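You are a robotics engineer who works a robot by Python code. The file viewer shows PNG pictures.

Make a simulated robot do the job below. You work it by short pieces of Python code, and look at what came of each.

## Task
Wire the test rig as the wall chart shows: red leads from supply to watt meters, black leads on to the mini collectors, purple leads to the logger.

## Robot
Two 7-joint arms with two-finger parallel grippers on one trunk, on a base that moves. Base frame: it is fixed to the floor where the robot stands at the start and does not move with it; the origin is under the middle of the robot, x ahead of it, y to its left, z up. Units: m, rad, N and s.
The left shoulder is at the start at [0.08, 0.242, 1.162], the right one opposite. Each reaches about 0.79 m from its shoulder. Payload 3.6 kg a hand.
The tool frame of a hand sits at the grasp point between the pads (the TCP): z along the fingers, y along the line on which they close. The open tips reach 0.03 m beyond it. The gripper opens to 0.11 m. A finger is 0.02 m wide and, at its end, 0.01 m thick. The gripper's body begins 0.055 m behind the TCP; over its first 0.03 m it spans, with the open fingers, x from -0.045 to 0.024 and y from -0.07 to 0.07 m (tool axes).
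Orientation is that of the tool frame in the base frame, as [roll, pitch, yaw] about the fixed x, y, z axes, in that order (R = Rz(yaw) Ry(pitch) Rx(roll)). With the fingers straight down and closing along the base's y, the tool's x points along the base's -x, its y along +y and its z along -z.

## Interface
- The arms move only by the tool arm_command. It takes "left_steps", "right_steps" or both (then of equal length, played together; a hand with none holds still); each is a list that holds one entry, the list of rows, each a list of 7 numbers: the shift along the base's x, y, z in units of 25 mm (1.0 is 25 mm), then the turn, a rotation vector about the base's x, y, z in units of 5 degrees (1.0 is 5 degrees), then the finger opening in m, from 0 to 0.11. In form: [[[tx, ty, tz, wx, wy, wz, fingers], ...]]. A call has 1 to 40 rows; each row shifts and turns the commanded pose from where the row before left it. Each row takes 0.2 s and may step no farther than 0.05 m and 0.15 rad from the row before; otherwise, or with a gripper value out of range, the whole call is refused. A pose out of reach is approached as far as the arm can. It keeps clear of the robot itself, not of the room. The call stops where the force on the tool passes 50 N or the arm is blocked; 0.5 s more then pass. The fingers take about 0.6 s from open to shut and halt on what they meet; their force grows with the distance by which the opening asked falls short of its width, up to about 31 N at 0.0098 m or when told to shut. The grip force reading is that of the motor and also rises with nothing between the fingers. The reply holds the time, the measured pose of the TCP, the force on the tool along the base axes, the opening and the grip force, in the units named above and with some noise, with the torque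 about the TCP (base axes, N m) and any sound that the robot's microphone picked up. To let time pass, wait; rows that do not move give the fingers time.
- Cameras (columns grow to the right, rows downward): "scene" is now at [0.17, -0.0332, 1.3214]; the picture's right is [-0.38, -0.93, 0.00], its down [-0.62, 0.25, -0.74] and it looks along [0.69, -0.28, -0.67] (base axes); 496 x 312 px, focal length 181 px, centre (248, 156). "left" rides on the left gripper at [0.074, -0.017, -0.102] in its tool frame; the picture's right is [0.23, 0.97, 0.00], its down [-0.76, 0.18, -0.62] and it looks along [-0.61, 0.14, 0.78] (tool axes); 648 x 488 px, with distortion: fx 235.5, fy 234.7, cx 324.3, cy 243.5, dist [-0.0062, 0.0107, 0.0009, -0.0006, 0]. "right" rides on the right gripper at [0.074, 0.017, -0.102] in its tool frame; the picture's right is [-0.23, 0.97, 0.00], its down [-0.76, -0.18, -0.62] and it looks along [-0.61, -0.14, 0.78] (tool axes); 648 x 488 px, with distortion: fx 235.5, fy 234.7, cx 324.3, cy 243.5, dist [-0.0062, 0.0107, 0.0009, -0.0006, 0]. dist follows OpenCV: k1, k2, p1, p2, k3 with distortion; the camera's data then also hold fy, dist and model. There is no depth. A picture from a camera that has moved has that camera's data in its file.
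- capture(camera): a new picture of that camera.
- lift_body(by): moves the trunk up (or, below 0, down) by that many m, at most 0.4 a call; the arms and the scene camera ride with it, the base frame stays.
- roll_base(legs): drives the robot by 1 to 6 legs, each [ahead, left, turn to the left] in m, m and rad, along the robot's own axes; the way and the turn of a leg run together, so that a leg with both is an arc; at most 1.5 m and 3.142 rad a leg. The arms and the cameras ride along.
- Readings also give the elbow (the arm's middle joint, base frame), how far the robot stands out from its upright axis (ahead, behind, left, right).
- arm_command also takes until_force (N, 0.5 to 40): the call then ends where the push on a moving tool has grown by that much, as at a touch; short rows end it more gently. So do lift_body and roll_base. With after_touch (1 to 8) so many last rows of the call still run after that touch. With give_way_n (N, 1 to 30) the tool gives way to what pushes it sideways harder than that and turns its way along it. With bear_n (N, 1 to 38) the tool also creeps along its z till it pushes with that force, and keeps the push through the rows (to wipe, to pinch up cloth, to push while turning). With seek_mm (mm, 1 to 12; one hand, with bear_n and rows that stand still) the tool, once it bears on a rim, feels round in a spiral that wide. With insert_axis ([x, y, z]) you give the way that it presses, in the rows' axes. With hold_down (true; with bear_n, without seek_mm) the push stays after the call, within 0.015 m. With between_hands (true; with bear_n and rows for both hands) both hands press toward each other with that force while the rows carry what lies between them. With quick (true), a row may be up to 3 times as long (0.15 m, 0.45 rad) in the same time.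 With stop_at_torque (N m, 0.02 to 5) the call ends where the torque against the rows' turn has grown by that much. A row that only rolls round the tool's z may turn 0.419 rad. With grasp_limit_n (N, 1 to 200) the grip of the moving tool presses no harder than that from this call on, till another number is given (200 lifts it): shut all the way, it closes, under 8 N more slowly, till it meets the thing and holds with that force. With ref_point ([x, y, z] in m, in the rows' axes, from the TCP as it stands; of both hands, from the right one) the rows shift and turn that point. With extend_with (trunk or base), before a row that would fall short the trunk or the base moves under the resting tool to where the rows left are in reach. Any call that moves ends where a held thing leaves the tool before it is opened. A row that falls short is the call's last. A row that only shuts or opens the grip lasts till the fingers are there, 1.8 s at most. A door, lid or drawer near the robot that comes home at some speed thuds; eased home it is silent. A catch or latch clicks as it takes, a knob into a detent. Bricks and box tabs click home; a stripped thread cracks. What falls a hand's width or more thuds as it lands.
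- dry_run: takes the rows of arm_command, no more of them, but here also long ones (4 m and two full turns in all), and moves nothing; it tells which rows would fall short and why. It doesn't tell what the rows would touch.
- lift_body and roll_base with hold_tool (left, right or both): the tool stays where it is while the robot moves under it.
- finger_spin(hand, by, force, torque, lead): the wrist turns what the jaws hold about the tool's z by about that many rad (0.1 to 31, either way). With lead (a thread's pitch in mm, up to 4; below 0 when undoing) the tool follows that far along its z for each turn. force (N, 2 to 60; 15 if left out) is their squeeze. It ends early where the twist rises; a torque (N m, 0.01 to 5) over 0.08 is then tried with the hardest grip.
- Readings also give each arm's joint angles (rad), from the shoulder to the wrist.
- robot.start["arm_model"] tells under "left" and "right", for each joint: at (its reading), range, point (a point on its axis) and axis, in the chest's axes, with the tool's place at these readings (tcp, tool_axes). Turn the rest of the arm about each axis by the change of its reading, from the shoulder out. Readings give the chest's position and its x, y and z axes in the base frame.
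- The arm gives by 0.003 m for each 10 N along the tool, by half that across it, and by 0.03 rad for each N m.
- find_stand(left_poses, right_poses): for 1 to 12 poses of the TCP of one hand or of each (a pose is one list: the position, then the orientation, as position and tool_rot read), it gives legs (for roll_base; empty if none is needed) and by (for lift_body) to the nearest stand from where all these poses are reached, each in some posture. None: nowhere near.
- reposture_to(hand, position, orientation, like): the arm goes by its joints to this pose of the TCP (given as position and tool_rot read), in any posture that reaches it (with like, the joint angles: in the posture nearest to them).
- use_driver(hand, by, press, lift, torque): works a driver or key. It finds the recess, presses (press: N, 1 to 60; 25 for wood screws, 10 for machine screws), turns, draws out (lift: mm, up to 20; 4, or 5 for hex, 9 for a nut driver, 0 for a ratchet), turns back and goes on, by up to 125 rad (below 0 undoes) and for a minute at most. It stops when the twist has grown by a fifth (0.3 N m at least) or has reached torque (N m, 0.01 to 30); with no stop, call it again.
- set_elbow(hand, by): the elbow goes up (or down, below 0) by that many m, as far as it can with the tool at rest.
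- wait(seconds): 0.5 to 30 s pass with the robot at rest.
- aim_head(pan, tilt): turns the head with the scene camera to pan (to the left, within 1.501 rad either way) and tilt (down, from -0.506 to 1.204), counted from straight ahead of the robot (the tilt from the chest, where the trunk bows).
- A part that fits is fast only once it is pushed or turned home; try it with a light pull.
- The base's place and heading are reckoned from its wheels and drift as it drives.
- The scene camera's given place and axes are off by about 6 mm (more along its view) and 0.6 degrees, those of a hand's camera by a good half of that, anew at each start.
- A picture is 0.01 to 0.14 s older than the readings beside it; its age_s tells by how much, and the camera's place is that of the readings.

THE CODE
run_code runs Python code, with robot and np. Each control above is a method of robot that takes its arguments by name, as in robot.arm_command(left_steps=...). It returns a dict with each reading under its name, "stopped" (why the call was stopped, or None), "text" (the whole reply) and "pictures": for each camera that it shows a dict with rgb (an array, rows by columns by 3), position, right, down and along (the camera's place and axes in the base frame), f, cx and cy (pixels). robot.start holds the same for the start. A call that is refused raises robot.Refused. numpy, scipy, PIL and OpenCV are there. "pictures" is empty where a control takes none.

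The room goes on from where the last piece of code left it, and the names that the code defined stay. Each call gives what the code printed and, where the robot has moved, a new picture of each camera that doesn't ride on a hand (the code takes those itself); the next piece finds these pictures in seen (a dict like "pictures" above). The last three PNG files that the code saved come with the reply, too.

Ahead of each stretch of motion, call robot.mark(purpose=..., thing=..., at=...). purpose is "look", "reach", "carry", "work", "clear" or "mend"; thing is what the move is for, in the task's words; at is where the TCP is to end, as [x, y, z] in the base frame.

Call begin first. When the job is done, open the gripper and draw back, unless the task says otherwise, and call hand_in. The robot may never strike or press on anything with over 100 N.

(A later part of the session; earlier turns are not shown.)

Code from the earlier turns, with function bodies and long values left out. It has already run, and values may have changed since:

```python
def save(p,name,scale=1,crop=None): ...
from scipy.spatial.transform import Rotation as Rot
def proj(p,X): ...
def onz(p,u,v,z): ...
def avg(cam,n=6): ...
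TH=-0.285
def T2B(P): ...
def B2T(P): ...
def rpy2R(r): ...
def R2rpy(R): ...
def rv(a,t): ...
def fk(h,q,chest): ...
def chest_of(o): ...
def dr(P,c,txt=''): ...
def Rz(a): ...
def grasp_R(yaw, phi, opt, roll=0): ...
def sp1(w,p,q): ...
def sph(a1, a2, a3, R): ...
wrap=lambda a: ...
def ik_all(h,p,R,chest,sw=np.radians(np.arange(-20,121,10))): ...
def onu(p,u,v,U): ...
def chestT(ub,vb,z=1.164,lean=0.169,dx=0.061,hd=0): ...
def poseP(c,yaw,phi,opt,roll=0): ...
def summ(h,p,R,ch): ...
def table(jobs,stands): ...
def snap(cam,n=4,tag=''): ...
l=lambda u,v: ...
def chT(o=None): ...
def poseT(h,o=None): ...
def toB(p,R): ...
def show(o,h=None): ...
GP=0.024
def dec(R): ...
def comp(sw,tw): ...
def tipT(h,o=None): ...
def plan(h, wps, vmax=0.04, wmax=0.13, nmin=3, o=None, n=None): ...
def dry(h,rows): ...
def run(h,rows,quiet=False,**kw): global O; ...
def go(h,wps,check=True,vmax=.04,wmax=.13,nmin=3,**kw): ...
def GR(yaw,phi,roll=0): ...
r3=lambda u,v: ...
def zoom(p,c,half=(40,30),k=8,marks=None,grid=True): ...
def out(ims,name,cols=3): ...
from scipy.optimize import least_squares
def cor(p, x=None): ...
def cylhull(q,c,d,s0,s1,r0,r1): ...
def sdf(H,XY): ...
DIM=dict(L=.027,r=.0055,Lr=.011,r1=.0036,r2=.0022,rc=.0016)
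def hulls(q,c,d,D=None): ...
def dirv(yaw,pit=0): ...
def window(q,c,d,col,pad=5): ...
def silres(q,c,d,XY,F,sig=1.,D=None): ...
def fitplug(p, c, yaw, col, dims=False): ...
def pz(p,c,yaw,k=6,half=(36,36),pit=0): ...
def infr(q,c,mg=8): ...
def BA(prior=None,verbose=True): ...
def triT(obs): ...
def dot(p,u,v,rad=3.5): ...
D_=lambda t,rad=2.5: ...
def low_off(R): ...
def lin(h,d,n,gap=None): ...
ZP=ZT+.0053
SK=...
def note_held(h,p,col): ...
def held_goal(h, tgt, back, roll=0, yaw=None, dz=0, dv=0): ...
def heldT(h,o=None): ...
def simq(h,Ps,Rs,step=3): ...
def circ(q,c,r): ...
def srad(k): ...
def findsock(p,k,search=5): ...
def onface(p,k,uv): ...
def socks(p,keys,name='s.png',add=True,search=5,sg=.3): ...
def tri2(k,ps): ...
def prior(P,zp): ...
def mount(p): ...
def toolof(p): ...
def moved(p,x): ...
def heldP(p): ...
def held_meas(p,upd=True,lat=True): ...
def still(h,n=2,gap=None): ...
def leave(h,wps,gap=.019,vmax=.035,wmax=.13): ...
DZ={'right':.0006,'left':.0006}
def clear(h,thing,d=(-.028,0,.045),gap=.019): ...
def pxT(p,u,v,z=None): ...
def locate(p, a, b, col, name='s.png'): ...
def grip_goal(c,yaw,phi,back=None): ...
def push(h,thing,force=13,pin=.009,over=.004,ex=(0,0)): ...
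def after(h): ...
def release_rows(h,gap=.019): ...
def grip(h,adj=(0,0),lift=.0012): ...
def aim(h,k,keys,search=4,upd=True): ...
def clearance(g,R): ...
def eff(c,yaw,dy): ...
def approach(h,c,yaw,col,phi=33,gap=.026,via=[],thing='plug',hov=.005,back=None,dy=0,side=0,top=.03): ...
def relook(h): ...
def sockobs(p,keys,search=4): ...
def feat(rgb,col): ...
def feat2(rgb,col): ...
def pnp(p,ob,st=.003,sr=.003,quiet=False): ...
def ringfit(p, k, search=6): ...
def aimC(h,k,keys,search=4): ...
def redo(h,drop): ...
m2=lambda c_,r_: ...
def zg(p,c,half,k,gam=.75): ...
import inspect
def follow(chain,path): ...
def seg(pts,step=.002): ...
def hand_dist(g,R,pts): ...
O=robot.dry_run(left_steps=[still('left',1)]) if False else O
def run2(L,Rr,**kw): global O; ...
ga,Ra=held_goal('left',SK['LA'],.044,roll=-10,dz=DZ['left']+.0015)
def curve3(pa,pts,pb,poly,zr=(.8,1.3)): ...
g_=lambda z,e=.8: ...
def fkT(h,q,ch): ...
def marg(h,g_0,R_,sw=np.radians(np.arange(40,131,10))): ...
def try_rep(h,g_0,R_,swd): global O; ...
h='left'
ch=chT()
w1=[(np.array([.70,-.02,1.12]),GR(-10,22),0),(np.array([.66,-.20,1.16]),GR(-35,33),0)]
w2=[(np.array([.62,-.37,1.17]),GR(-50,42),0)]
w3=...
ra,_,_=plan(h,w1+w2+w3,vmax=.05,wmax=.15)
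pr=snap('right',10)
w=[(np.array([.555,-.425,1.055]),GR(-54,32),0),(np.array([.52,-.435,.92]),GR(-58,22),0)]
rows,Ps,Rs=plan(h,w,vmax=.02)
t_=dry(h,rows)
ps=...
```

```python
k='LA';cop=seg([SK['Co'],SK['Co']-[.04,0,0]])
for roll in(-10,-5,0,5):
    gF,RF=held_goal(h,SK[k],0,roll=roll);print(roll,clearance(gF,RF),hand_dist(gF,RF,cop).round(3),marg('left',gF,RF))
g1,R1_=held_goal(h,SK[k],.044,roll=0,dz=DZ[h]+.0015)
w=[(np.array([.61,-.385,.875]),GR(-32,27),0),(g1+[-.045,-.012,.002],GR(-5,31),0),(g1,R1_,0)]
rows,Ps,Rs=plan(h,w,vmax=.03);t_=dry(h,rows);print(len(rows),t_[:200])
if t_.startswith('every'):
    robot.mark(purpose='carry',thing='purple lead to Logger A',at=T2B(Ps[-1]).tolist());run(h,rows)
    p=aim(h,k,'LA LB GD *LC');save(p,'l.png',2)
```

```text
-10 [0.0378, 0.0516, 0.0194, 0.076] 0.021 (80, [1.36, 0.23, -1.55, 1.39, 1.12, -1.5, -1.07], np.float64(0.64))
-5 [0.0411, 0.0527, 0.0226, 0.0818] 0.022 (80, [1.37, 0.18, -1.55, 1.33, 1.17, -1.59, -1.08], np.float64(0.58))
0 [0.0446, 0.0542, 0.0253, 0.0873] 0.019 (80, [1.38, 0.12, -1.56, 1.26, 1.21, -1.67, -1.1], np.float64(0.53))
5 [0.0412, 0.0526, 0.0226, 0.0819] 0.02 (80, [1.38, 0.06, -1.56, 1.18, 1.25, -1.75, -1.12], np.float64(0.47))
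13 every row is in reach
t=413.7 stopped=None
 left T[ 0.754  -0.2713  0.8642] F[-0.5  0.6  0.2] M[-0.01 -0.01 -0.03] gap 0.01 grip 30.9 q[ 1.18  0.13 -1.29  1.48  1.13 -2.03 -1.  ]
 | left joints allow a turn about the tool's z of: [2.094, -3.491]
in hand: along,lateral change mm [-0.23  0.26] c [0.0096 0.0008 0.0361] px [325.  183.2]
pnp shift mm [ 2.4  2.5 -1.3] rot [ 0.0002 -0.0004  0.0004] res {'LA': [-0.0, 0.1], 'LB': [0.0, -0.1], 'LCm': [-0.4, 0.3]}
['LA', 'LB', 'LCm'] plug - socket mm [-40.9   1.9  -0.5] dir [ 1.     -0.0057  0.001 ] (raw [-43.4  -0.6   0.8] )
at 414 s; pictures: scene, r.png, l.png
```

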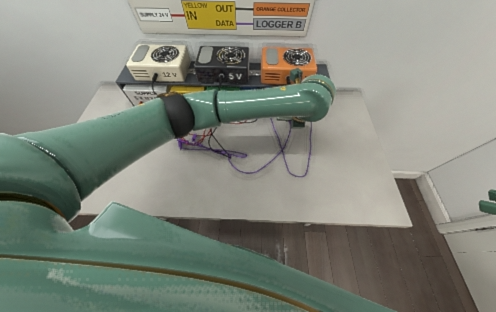

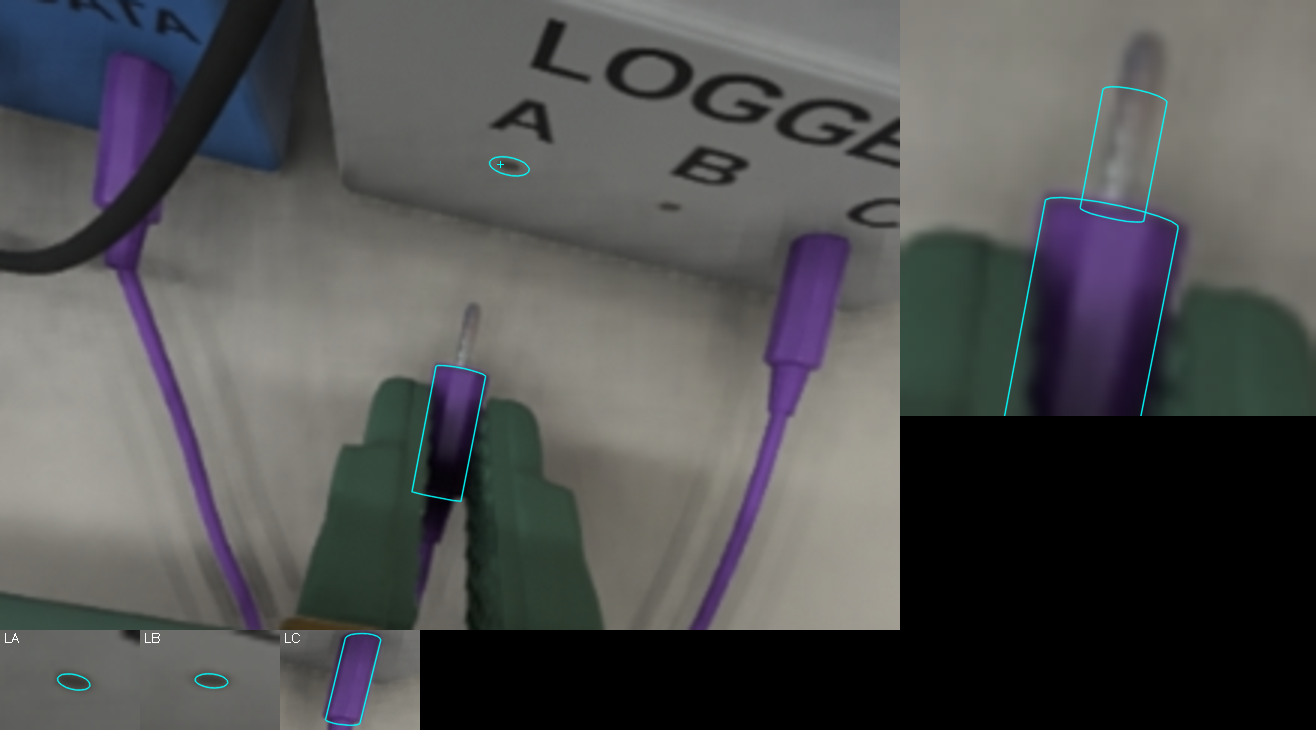

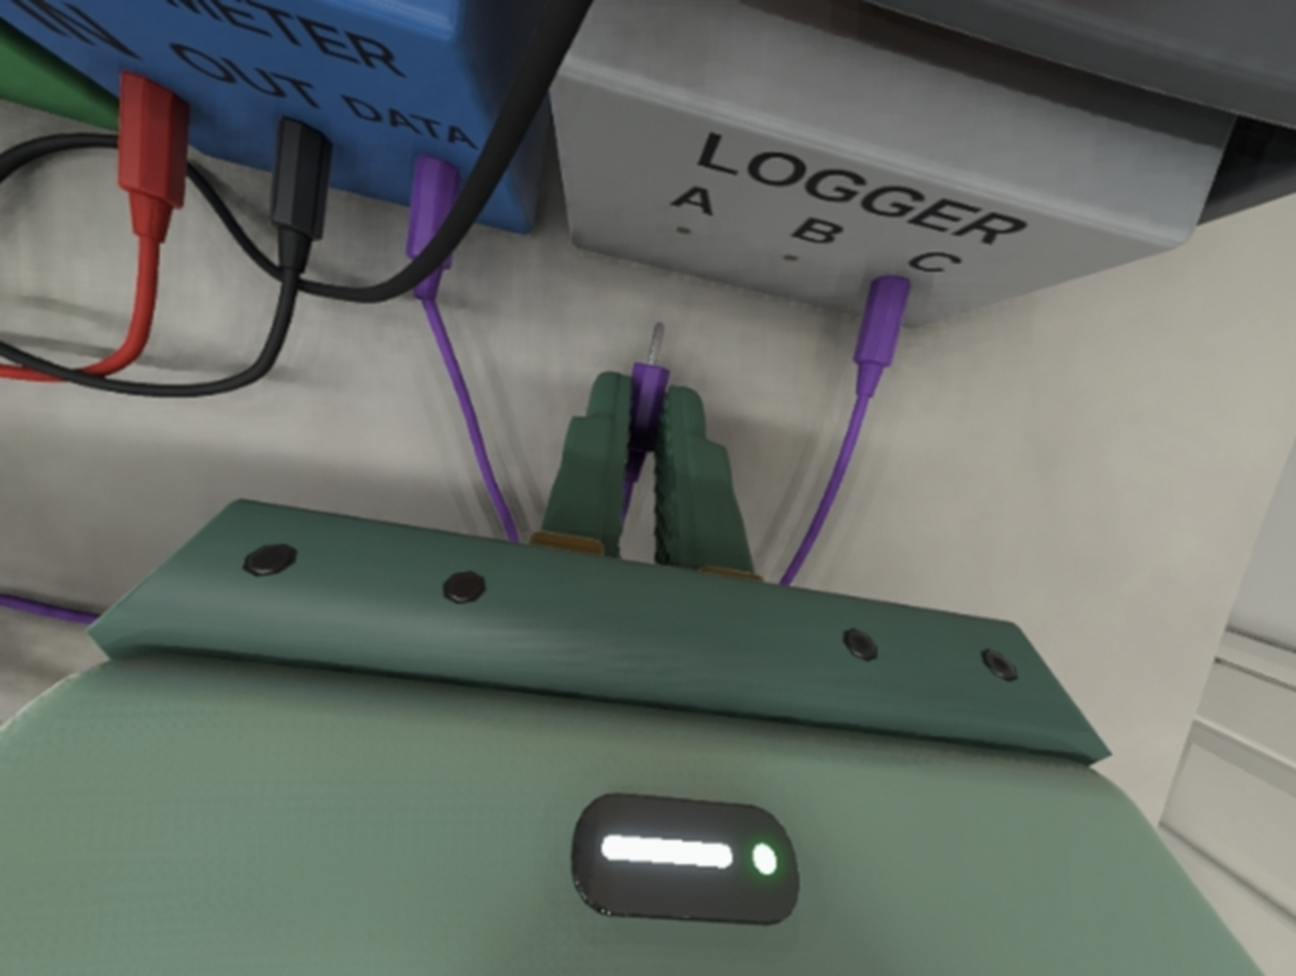

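```python
p=aim(h,k,'LA LB *LC *BO *BI')
```

```text
in hand: along,lateral change mm [-0.01  0.25] c [0.0096 0.0008 0.0361] px [324.9 183.2]
pnp shift mm [ 2.4  2.5 -1.2] rot [ 0.0002 -0.0004  0.0003] res {'LA': [-0.0, 0.0], 'LB': [0.0, -0.1], 'LCm': [-0.4, 0.3]}
['LA', 'LB', 'LCm'] plug - socket mm [-40.9   1.9  -0.4] dir [ 1.     -0.0057  0.001 ] (raw [-43.4  -0.6   0.8] )
at 414 s; pictures: r.png
```

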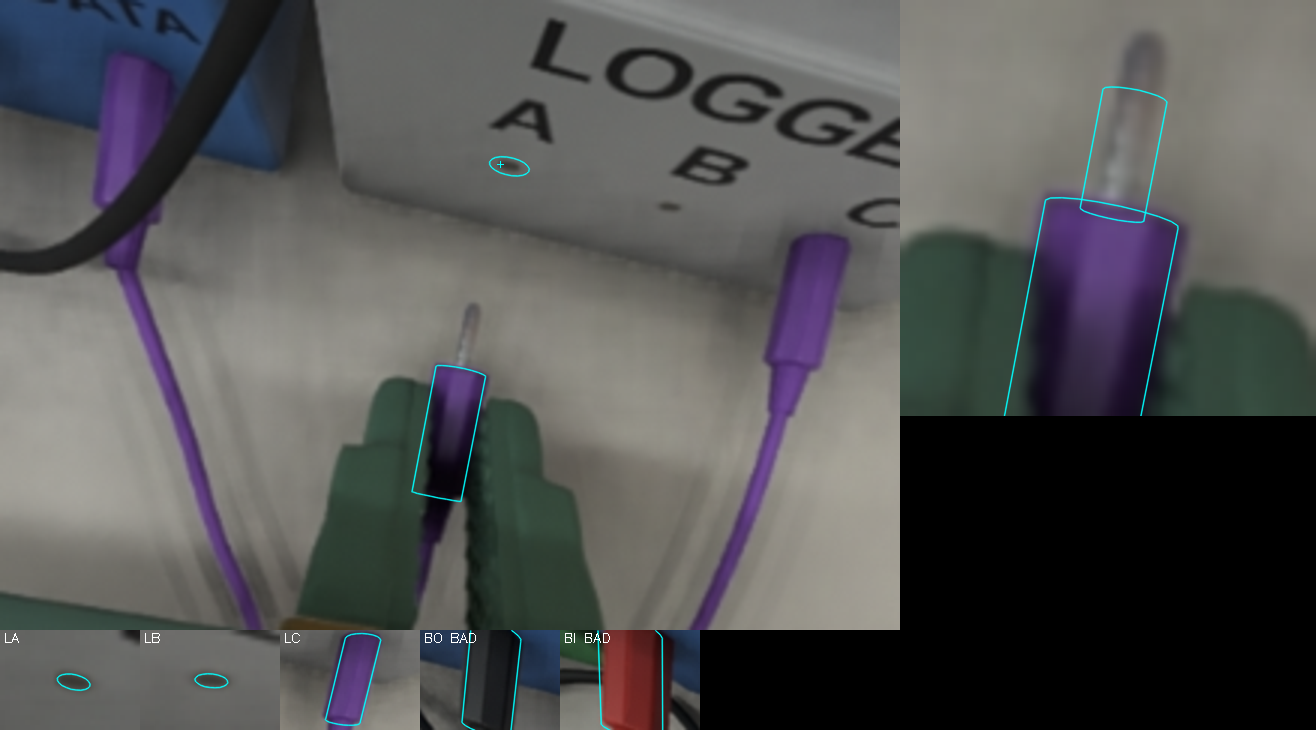

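```python
r_=push(h,'purple lead to Logger A',force=14,pin=.014,over=.006,ex=(0,0))
ps=snap('scene',12);save(ps,'s.png',8,(160,110,320,200))
```

```text
t=418.7 stopped=stopped in row 20 (left hand): the force on the tool changed by as much as was asked; the commanded pose now lies on the row's line, as far along as the tool got
 left T[ 0.7951 -0.2722  0.8663] F[-5.3  2.5  1.3] M[0.04 0.04 0.05] gap 0.01 grip 31.1 q[ 1.23  0.1  -1.27  1.3   1.1  -1.88 -1.17]
 | left joints allow a turn about the tool's z of: [1.92, -4.014] | heard: snap | stopped in row 20 (left hand): the force on the tool changed by as much as was asked; the commanded pose now lies on the row's line, as far along as the tool got
in hand: along,lateral change mm [0.14 0.17] c [0.0097 0.001  0.0361] px [325.3 183.1]
plug - socket now mm [ 0.8  0.8 -0.2] dir [ 0.9999 -0.0017 -0.0107]
at 419 s; pictures: scene, l.png, s.png
```

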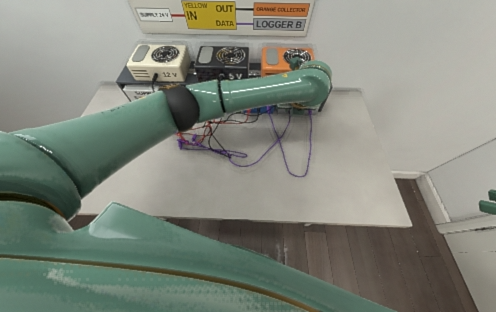

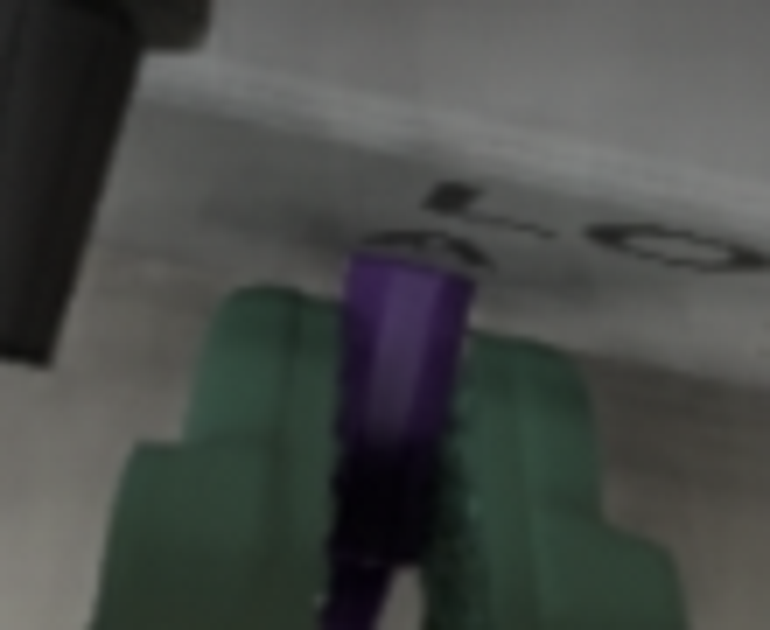

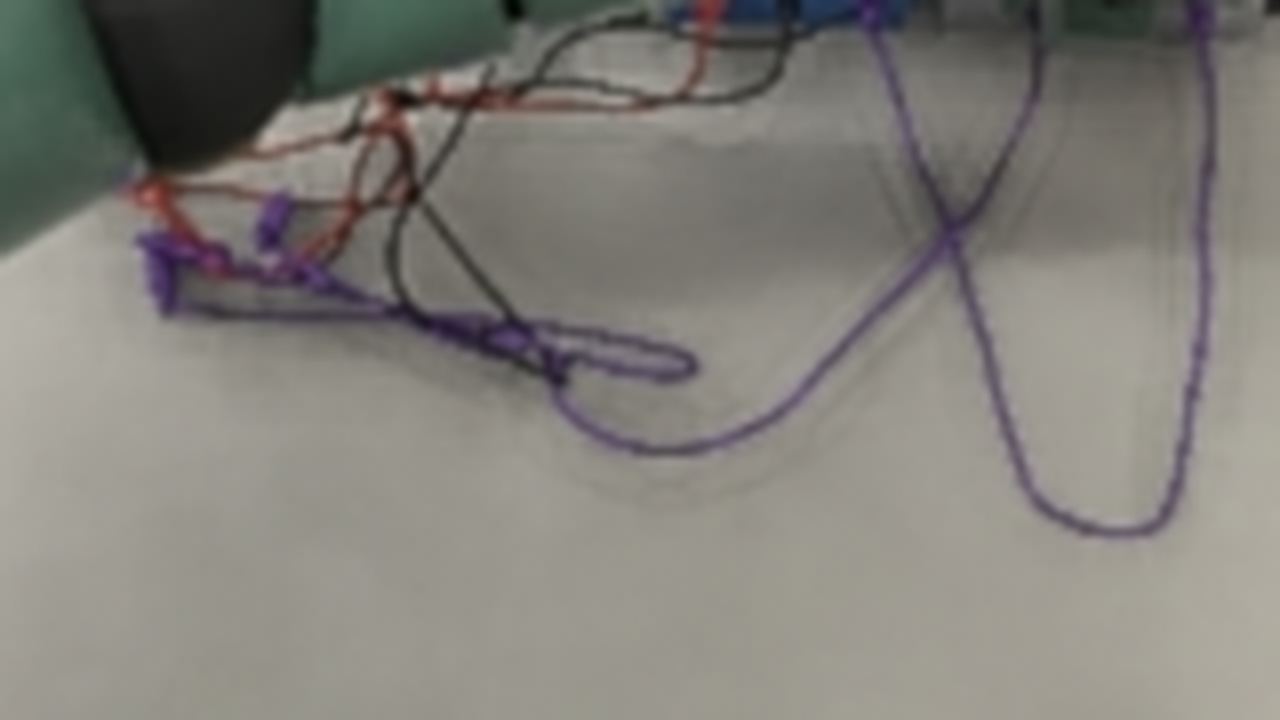

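```python
clear(h,'purple lead in Logger A',d=(-.03,0,.045),gap=.018)
w=[(np.array([.70,-.17,.93]),GR(35,28),.02,1),(np.array([.665,-.01,.915]),GR(85,24),.02,1)]
rows,Ps,Rs=plan(h,w,vmax=.035);t_=dry(h,rows);print(len(rows),t_[:200])
if t_.startswith('every'):
    robot.mark(purpose='reach',thing='purple lead',at=T2B(Ps[-1]).tolist());run(h,rows)
    pl=snap(h,10);ps=snap('scene',10);save(pl,'l.png',2);save(ps,'s.png',8,(130,90,290,190))
```

```text
t=421.4 stopped=None
 left T[ 0.765  -0.2723  0.9118] F[0.6 0.3 0. ] M[ 0.01 -0.01  0.01] gap 0.018 grip 0.1 q[ 1.25  0.12 -1.22  1.48  1.25 -2.13 -0.99]
 | left joints allow a turn about the tool's z of: [2.094, -3.84]
14 every row is in reach
t=424.6 stopped=None
 left T[ 0.6649 -0.0206  0.9357] F[-1.   0.3  0. ] M[ 0.02  0.   -0.02] gap 0.0194 grip 0.0 q[ 1.79  0.72 -1.83  2.07  2.28 -2.22  0.78]
 | left joints allow a turn about the tool's z of: [4.189, -2.618]
at 425 s; pictures: scene, l.png, s.png
```

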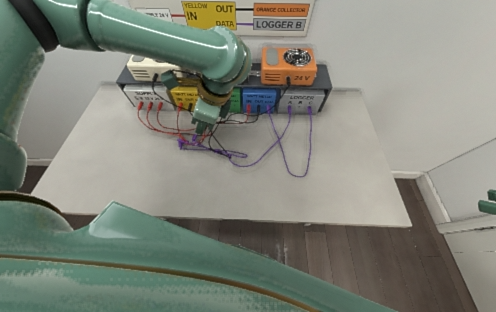

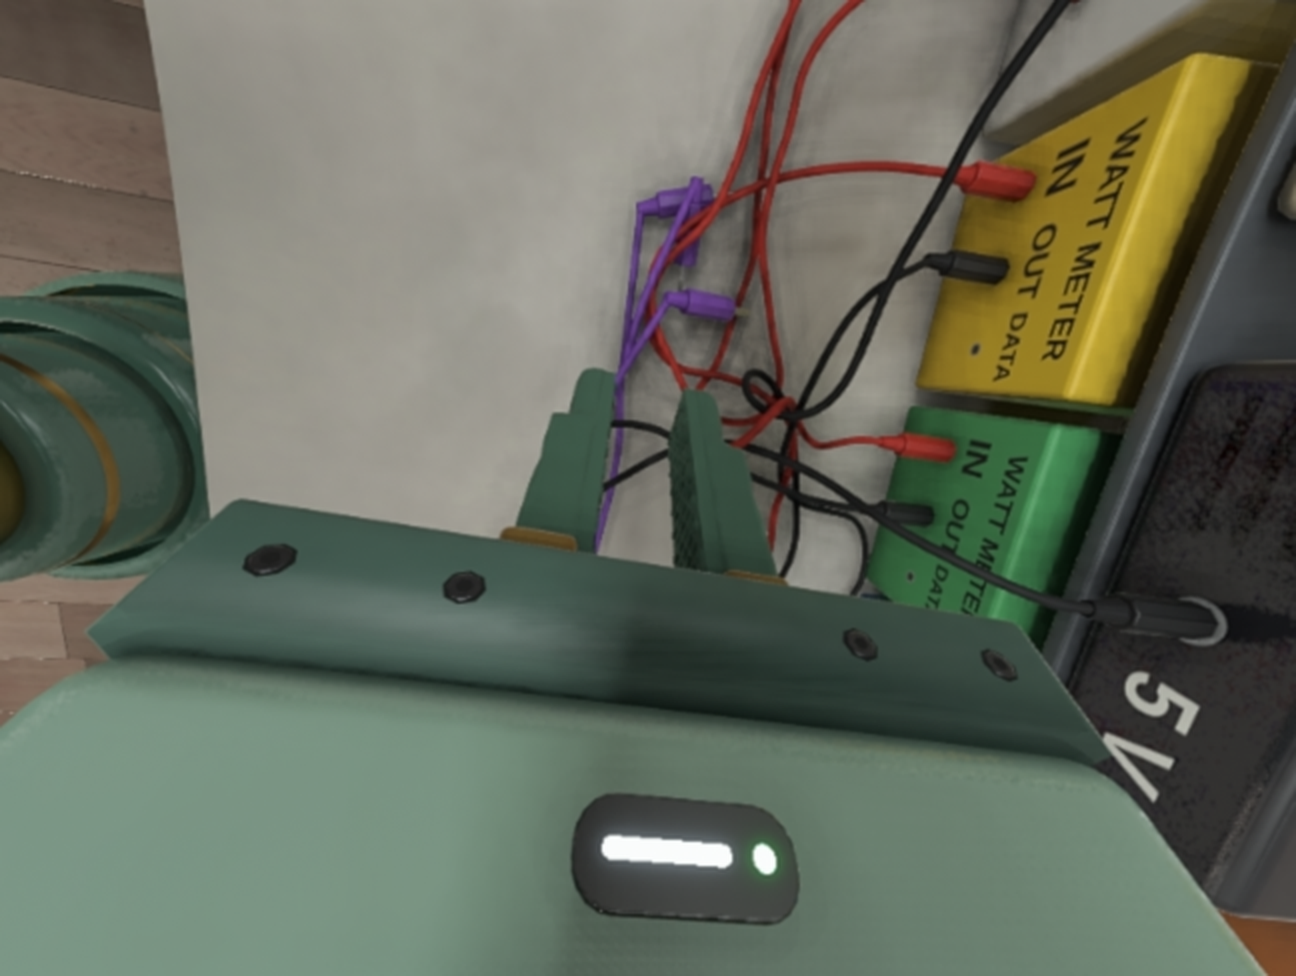

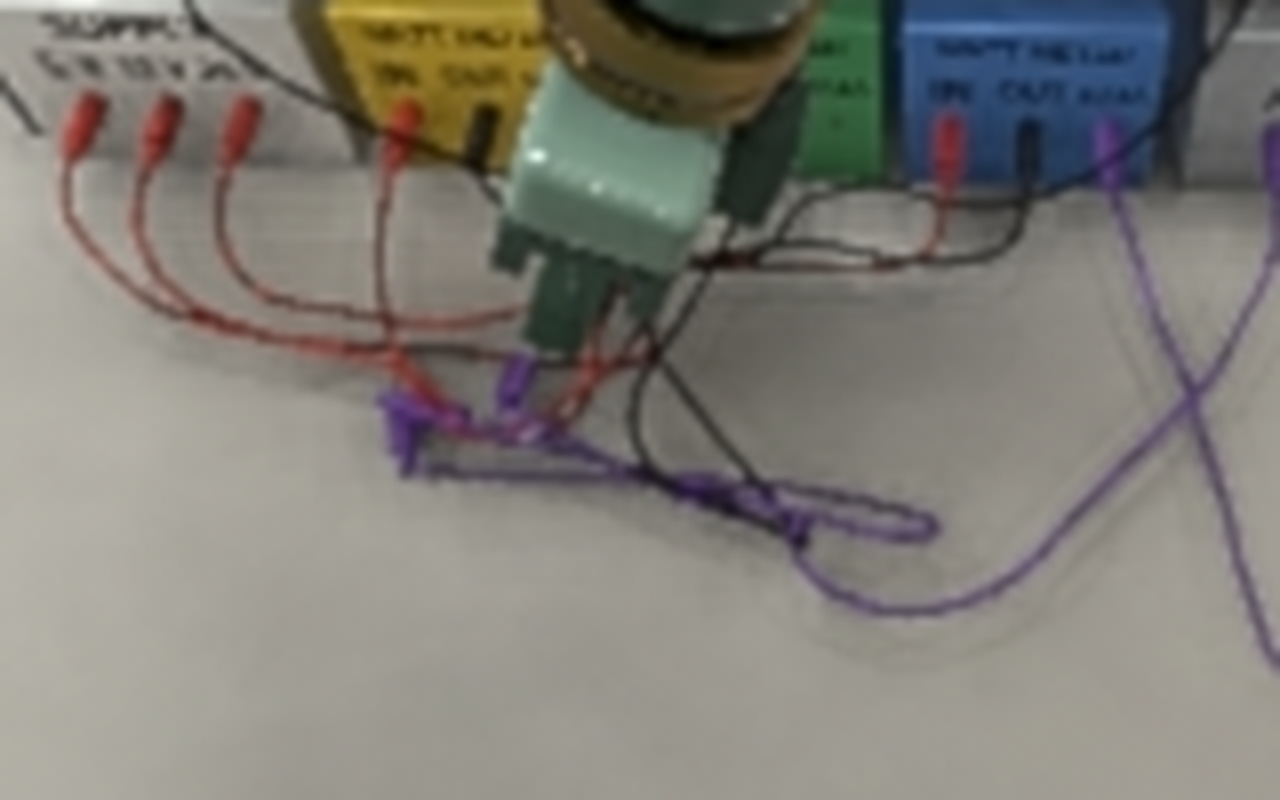

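```python
ps=snap('scene',16);out([g_(zoom(pl,(345,145),(50,65),8))],'l.png');out([g_(zoom(ps,(212,146),(42,22),15))],'s.png')
```

```text
at 425 s; pictures: l.png, s.png
```

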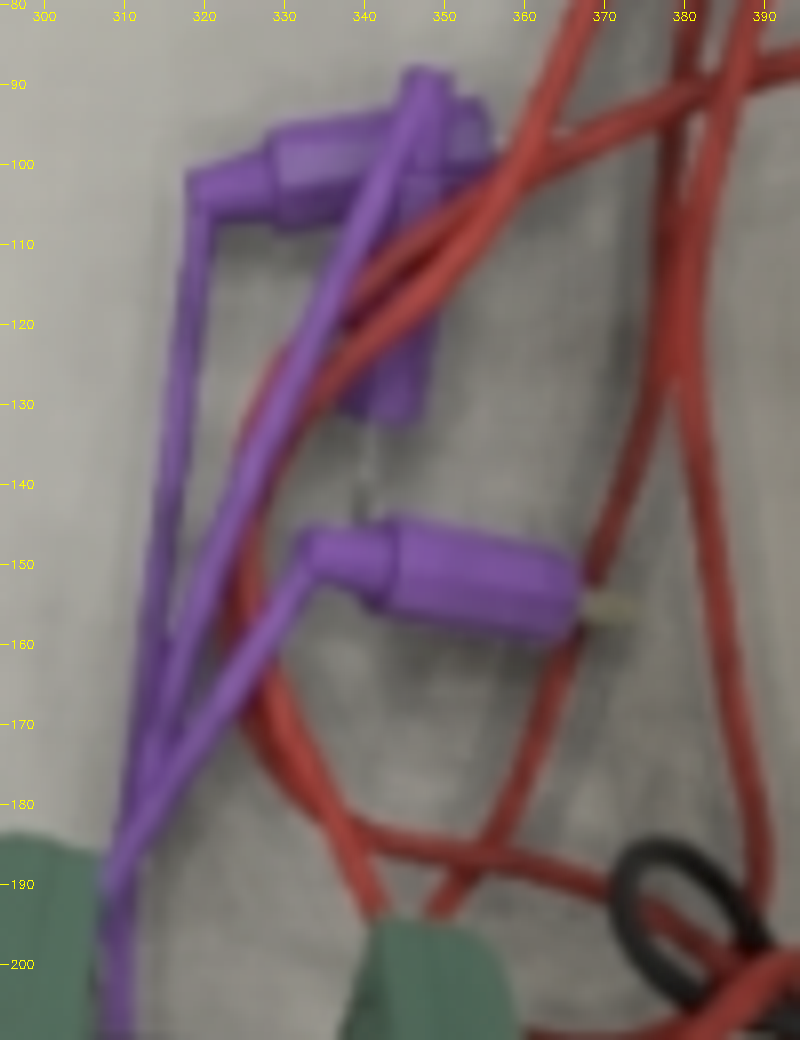

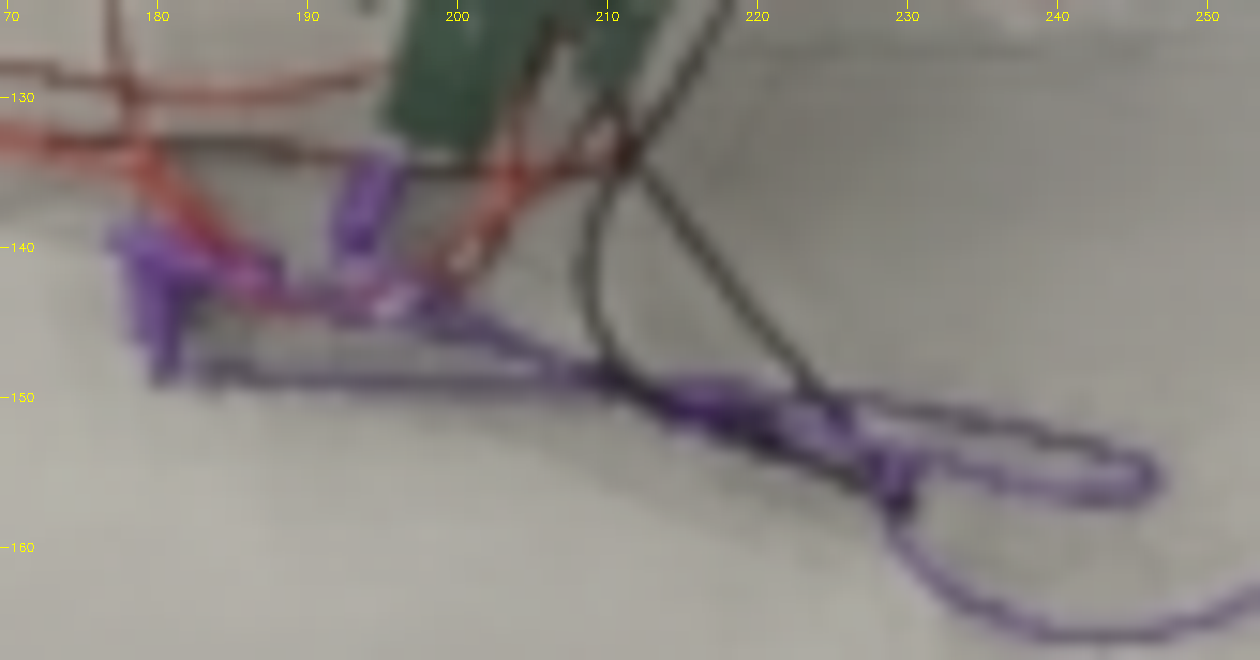

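```python
for nm,a,b in[('A rear',(333,148),(192.7,142)),('A bodyrear',(343,150),(193.3,139.7)),('A sh',(366,154),(195,134.5)),('B rear',(319,103),(180.5,148.5)),('C rear',(347,90),(177.5,139.5)),('C sh',(342,131),(187.5,142)),('red apex',(323,152),(192,144.5)),('red x',(360,100),(179,134.5)),('cross',(310,186),(206,147.5))]:
    r=triT([(pl,*a),(ps,*b)]);print(nm,r[0].round(4),np.round(r[1][0],4))
qs=cor(ps)
for z in(.81,.83,.85):print(z,'eye',onz(qs,229.5,155,z).round(3),'U',onz(qs,246.5,155.5,z).round(3))
print(tipT('left')[0])
```

```text
A rear [0.6796 0.038  0.814 ] 0.001
A bodyrear [0.6895 0.038  0.8125] 0.0013
A sh [0.7139 0.0382 0.8075] 0.0014
B rear [0.6624 0.0784 0.7995] 0.0005
C rear [0.6858 0.0879 0.8157] 0.0005
C sh [0.6873 0.0582 0.8017] 0.0025
red apex [0.6692 0.035  0.8168] 0.0035
red x [0.6959 0.079  0.8293] 0.0023
cross [ 0.663  -0.0029  0.808 ] 0.0019
0.81 eye [ 0.638 -0.081  0.81 ] U [ 0.639 -0.134  0.81 ]
0.83 eye [ 0.627 -0.084  0.83 ] U [ 0.627 -0.134  0.83 ]
0.85 eye [ 0.616 -0.087  0.85 ] U [ 0.616 -0.135  0.85 ]
[ 0.6657 -0.0108  0.9138]
at 425 s; pictures: none, as the robot has not moved
```

```python
ch=chT();cA=pxT(pl,366,154,.8125);rA=pxT(pl,333,148,.819);print(cA,rA,np.degrees(np.arctan2(*(cA-rA)[1::-1])))
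def poseB(g_0,R_): return T2B(np.array(g_0)-GP*R_[:,2]).tolist()+Rot.from_matrix(Rz(TH)@R_).as_euler('xyz').tolist()
for yaw in(0,15,30):
  for roll in(0,15,-15):
    gA,_=grip_goal(np.r_[cA[:2],ZP],np.radians(yaw),33);R_=GR(yaw,33,roll);print(yaw,roll,'L',marg('left',gA,R_),'R',marg('right',gA,R_))
for roll in(0,10,20,-10): print('GD',roll,marg('right',*held_goal('right',SK['GD'],0,roll=roll)),clearance(*held_goal('right',SK['GD'],0,roll=roll)))
gA,RA=grip_goal(np.r_[cA[:2],ZP],0,33)
r=robot.find_stand(left_poses=[poseB(gA,RA),poseB(*held_goal('left',SK['GD'],.05)),poseB(*held_goal('left',SK['YD'],.05)),poseB(*held_goal('left',SK['LB'],0))]);print(r['text'] if r else r)
rows,Ps,Rs=plan('left',[(gA+[0,0,.05],RA,.02,-1),(gA,RA,.02)]);print(dry('left',rows))
```

```text
[0.7133 0.0362 0.8125] [0.6794 0.0363 0.819 ] -0.0809163664252335
0 0 L (40, [0.05, 0.6, -0.26, 2.32, 0.76, -1.92, -1.69], np.float64(0.19)) R None
0 15 L (40, [0.21, 0.6, -0.5, 2.27, 0.76, -2.27, -1.51], np.float64(0.24)) R None
0 -15 L (40, [-0.11, 0.55, -0.03, 2.32, 0.84, -1.6, -1.89], np.float64(0.19)) R None
15 0 L (40, [0.19, 0.6, -0.43, 2.28, 0.8, -2.19, -1.23], np.float64(0.23)) R None
15 15 L (70, [0.82, 0.84, -1.2, 2.18, 1.33, -2.5, -0.58], np.float64(0.34)) R None
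15 -15 L (40, [-0.02, 0.59, -0.21, 2.34, 0.69, -1.76, -1.44], np.float64(0.18)) R None
30 0 L (40, [0.33, 0.57, -0.56, 2.21, 0.98, -2.5, -0.74], np.float64(0.31)) R None
30 15 L (90, [1.32, 0.78, -1.73, 2.06, 1.63, -2.37, -0.16], np.float64(0.45)) R (70, [1.23, -0.35, -1.63, 1.07, 1.16, -1.0, -2.06], np.float64(0.05))
30 -15 L (40, [0.12, 0.6, -0.4, 2.31, 0.67, -2.02, -0.98], np.float64(0.21)) R None
GD 0 None [0.0471, 0.0575, 0.0297, 0.0849]
GD 10 (70, [1.32, -0.33, -1.5, 0.9, 1.06, -1.22, -1.68], np.float64(0.07)) [0.0408, 0.0551, 0.0232, 0.0735]
GD 20 (80, [1.39, -0.23, -1.63, 1.01, 1.15, -0.99, -1.63], np.float64(0.17)) [0.037, 0.0548, 0.0105, 0.0611]
GD -10 None [0.041, 0.0552, 0.0236, 0.0739]
legs: [[0.0, 0.0, -0.262]]
by: 0.0
every row is in reach
at 425 s; pictures: scene
```

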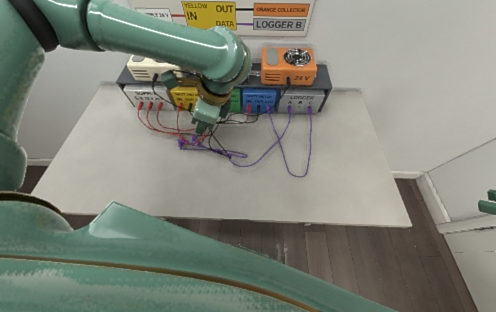

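```python
CT=np.array([.0097,.0008,.0364])
def air_goal(c,yaw,pitch,phi=33):
    R=GR(yaw,phi+pitch);return c-R@CT+GP*R[:,2],R
pA0=pl;gA,RA=air_goal(cA,0,-10);print(gA,gA[2]+low_off(RA))
w=[(gA+[-.012,-.045,.06],GR(28,24),.018,-1)]
rows,Ps,Rs=plan(h,w,vmax=.03);t_=dry(h,rows);print(len(rows),t_[:200])
r2,_,_=plan(h,w+[(gA+[0,0,.02],RA,.018),(gA,RA,.018)],vmax=.03);print(dry(h,r2)[:200])
if t_.startswith('every'):
    robot.mark(purpose='reach',thing='purple lead',at=T2B(gA-GP*RA[:,2]).tolist());run(h,rows);pA1=snap(h,10)
    go(h,[(gA+[0,0,.02],RA,.018)],vmax=.025);pA2=snap(h,10)
    out([g_(zoom(p_,proj(cor(p_),cA-[.012,0,0]).ravel(),(60,60),5)) for p_ in(pA1,pA2)],'r.png');save(pA2,'l.png',2)
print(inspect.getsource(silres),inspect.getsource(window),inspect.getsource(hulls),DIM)
```

```text
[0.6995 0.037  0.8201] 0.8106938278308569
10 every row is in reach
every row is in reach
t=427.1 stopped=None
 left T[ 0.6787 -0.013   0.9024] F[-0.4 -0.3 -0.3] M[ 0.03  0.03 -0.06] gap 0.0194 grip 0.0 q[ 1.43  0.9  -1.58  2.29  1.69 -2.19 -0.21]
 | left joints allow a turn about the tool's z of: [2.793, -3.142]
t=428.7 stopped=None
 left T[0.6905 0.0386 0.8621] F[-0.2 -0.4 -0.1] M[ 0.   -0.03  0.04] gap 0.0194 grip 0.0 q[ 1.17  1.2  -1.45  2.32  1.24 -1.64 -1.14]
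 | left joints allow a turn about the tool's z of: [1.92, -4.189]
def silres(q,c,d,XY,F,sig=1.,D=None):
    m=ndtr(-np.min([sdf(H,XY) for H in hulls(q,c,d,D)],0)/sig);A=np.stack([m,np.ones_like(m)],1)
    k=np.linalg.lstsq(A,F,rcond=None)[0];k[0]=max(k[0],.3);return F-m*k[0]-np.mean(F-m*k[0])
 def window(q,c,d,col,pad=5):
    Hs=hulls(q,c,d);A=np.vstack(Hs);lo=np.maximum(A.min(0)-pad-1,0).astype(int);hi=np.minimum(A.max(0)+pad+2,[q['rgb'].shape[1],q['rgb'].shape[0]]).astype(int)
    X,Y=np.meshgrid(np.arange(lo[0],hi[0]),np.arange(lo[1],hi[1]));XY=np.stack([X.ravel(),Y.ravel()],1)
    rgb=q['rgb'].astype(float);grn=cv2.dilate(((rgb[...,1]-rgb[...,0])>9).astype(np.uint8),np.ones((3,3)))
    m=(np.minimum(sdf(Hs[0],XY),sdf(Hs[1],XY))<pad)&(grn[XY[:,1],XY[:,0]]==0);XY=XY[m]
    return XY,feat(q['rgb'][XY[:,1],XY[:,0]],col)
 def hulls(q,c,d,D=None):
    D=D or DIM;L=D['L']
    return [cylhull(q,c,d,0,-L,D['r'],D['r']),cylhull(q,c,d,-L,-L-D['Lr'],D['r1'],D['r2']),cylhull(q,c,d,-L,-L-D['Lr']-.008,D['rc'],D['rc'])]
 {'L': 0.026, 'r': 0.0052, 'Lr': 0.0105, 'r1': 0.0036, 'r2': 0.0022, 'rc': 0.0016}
at 429 s; pictures: scene, r.png, l.png
```

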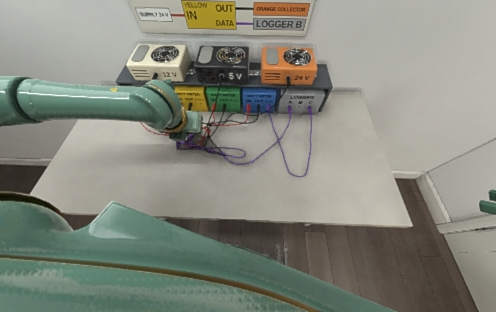

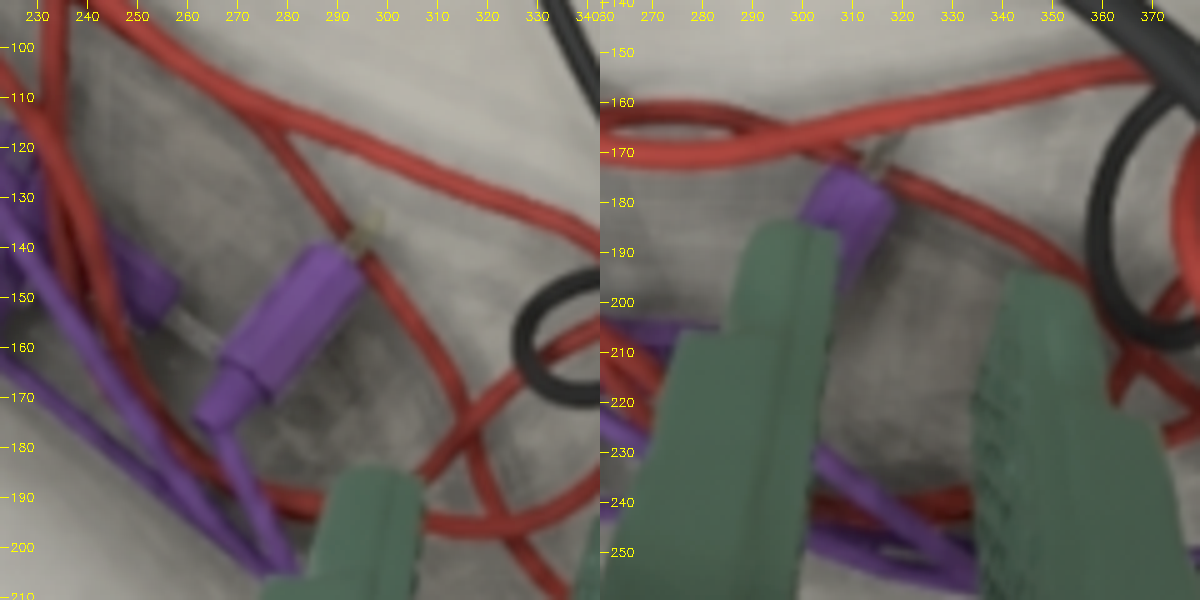

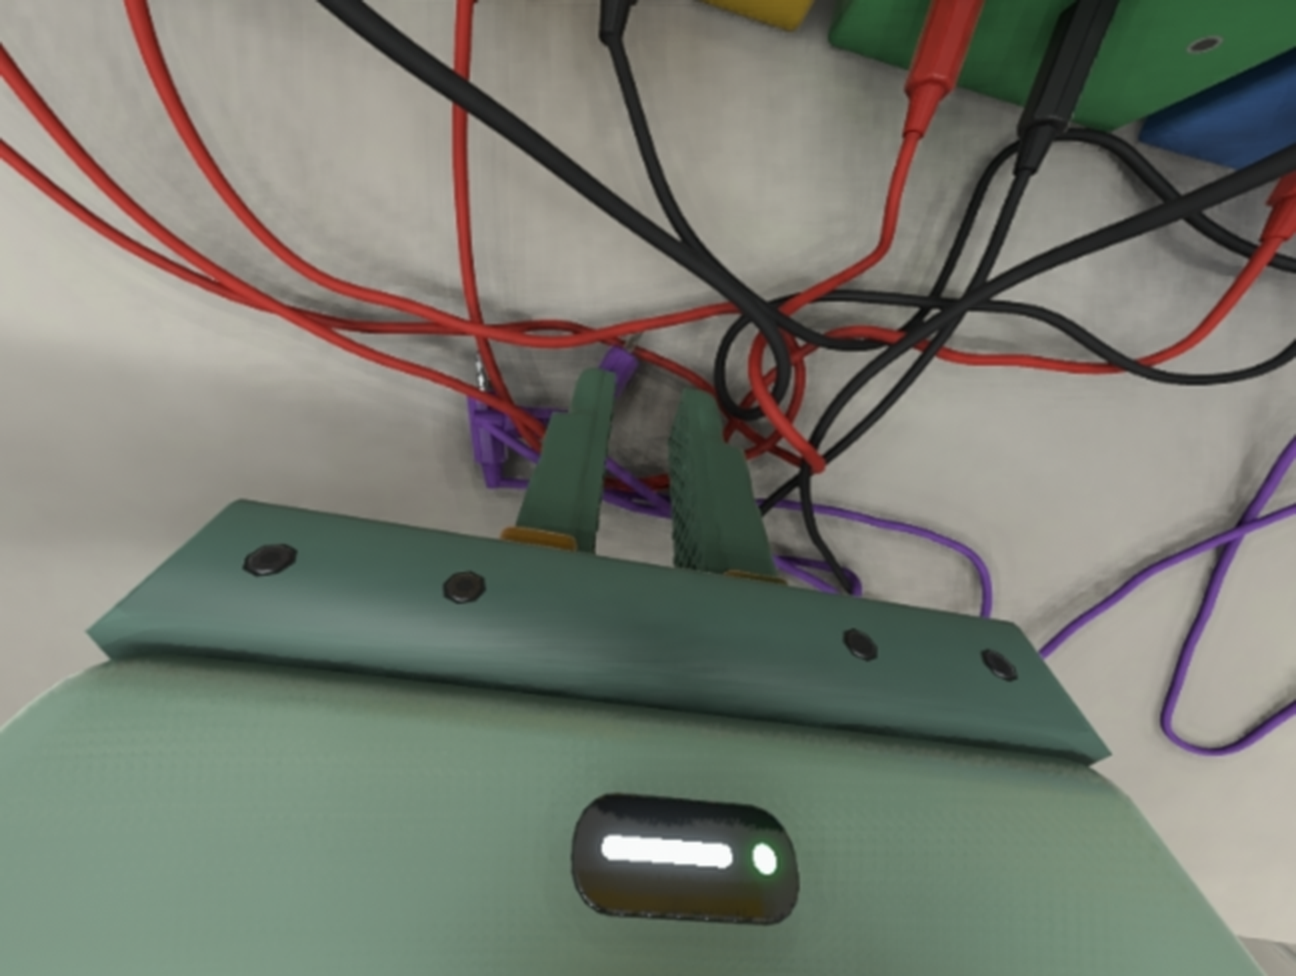

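```python
def d3(yaw,pit): return np.array([np.cos(yaw)*np.cos(pit),np.sin(yaw)*np.cos(pit),np.sin(pit)])
def fit3(pics,c,yaw,pit,fix=None):
    x=np.r_[c,yaw,pit];qs_=[cor(p_) for p_ in pics]
    for pad,sig in((6,2.),(4,1.2),(3,1.)):
        W=[window(q_,x[:3],d3(*x[3:]),'P',pad) for q_ in qs_]
        def f(x):
            r=np.concatenate([silres(q_,x[:3],d3(*x[3:]),XY,F,sig) for q_,(XY,F) in zip(qs_,W)])
            return r if fix is None else np.r_[r,(x[2]-fix[0])*3000,(x[4]-fix[1])*60]
        so=least_squares(f,x,x_scale=[.001]*3+[.05]*2);x=so.x
    print(x[:3].round(4),np.degrees(x[3:]).round(1),np.sqrt(np.mean(so.fun**2)).round(3));return x
xA=fit3([pA0,pA1],cA,0,-.17);fit3([pA0],cA,0,-.17);fit3([pA1],cA,0,-.17)
def ov(p_,x,k=7,half=(45,45)):
    q_=cor(p_);d=d3(*x[3:]);return g_(zoom(p_,proj(q_,x[:3]-d*.015).ravel(),half,k,hulls(q_,x[:3],d)[:2]+[proj(q_,x[:3]+d*.014)]))
for nm,a,b in[('sh',(366,154),(290,142.5)),('rear',(332.5,148),(264,175)),('tip',(374.5,156),(298,133)),('Csh',(342,131),(255.5,153))]:
    r=triT([(pA0,*a),(pA1,*b)]);print(nm,r[0].round(4),np.round(r[1][0],4))
out([ov(pA0,xA,5),ov(pA1,xA,5),ov(pA2,xA,5)],'r.png')
```

```text
[0.7079 0.0351 0.8189] [  4.2 -30.6] 0.19
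[0.7132 0.038  0.8019] [  2.5 -17.8] 0.206
[0.7087 0.036  0.8099] [  2.8 -26. ] 0.157
sh [0.7078 0.033  0.8348] 0.0
rear [0.6773 0.0338 0.8345] 0.0001
tip [0.7174 0.0333 0.8289] 0.0
Csh [0.6855 0.051  0.821 ] 0.0007
at 429 s; pictures: r.png
```

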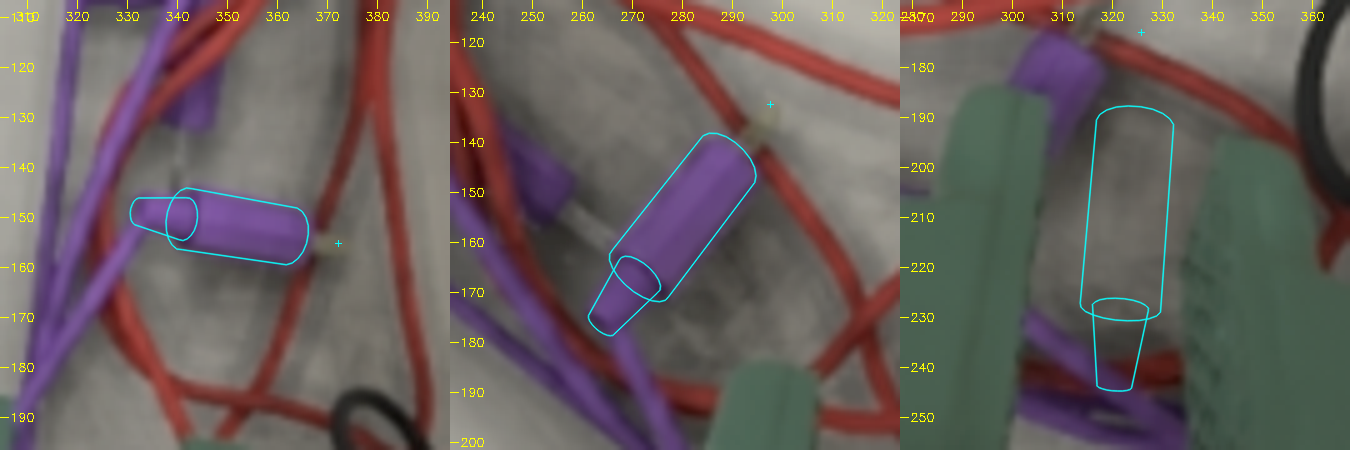

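```python
ps=snap('scene',12)
for z in(.809,.815):
    c0=pxT(pA2,310,178,z);x2=fit3([pA2],c0,-.38,-.45,fix=(z,-.45))
x2=fit3([pA2],pxT(pA2,310,178,.812),-.38,-.45,fix=(.812,-.45))
print(tipT(h)[0],O['left_wrist_force'])
out([ov(pA2,x2,8,(60,55))],'r.png');out([g_(zoom(ps,(200,140),(36,24),15))],'s.png')
```

```text
[0.7146 0.0449 0.809 ] [-25.8 -25.8] 0.122
[0.7146 0.0452 0.815 ] [-25.1 -25.8] 0.125
[0.7146 0.045  0.812 ] [-25.6 -25.8] 0.123
[0.6998 0.0385 0.84  ] [-0.3, -0.3, -0.1]
at 429 s; pictures: r.png, s.png
```

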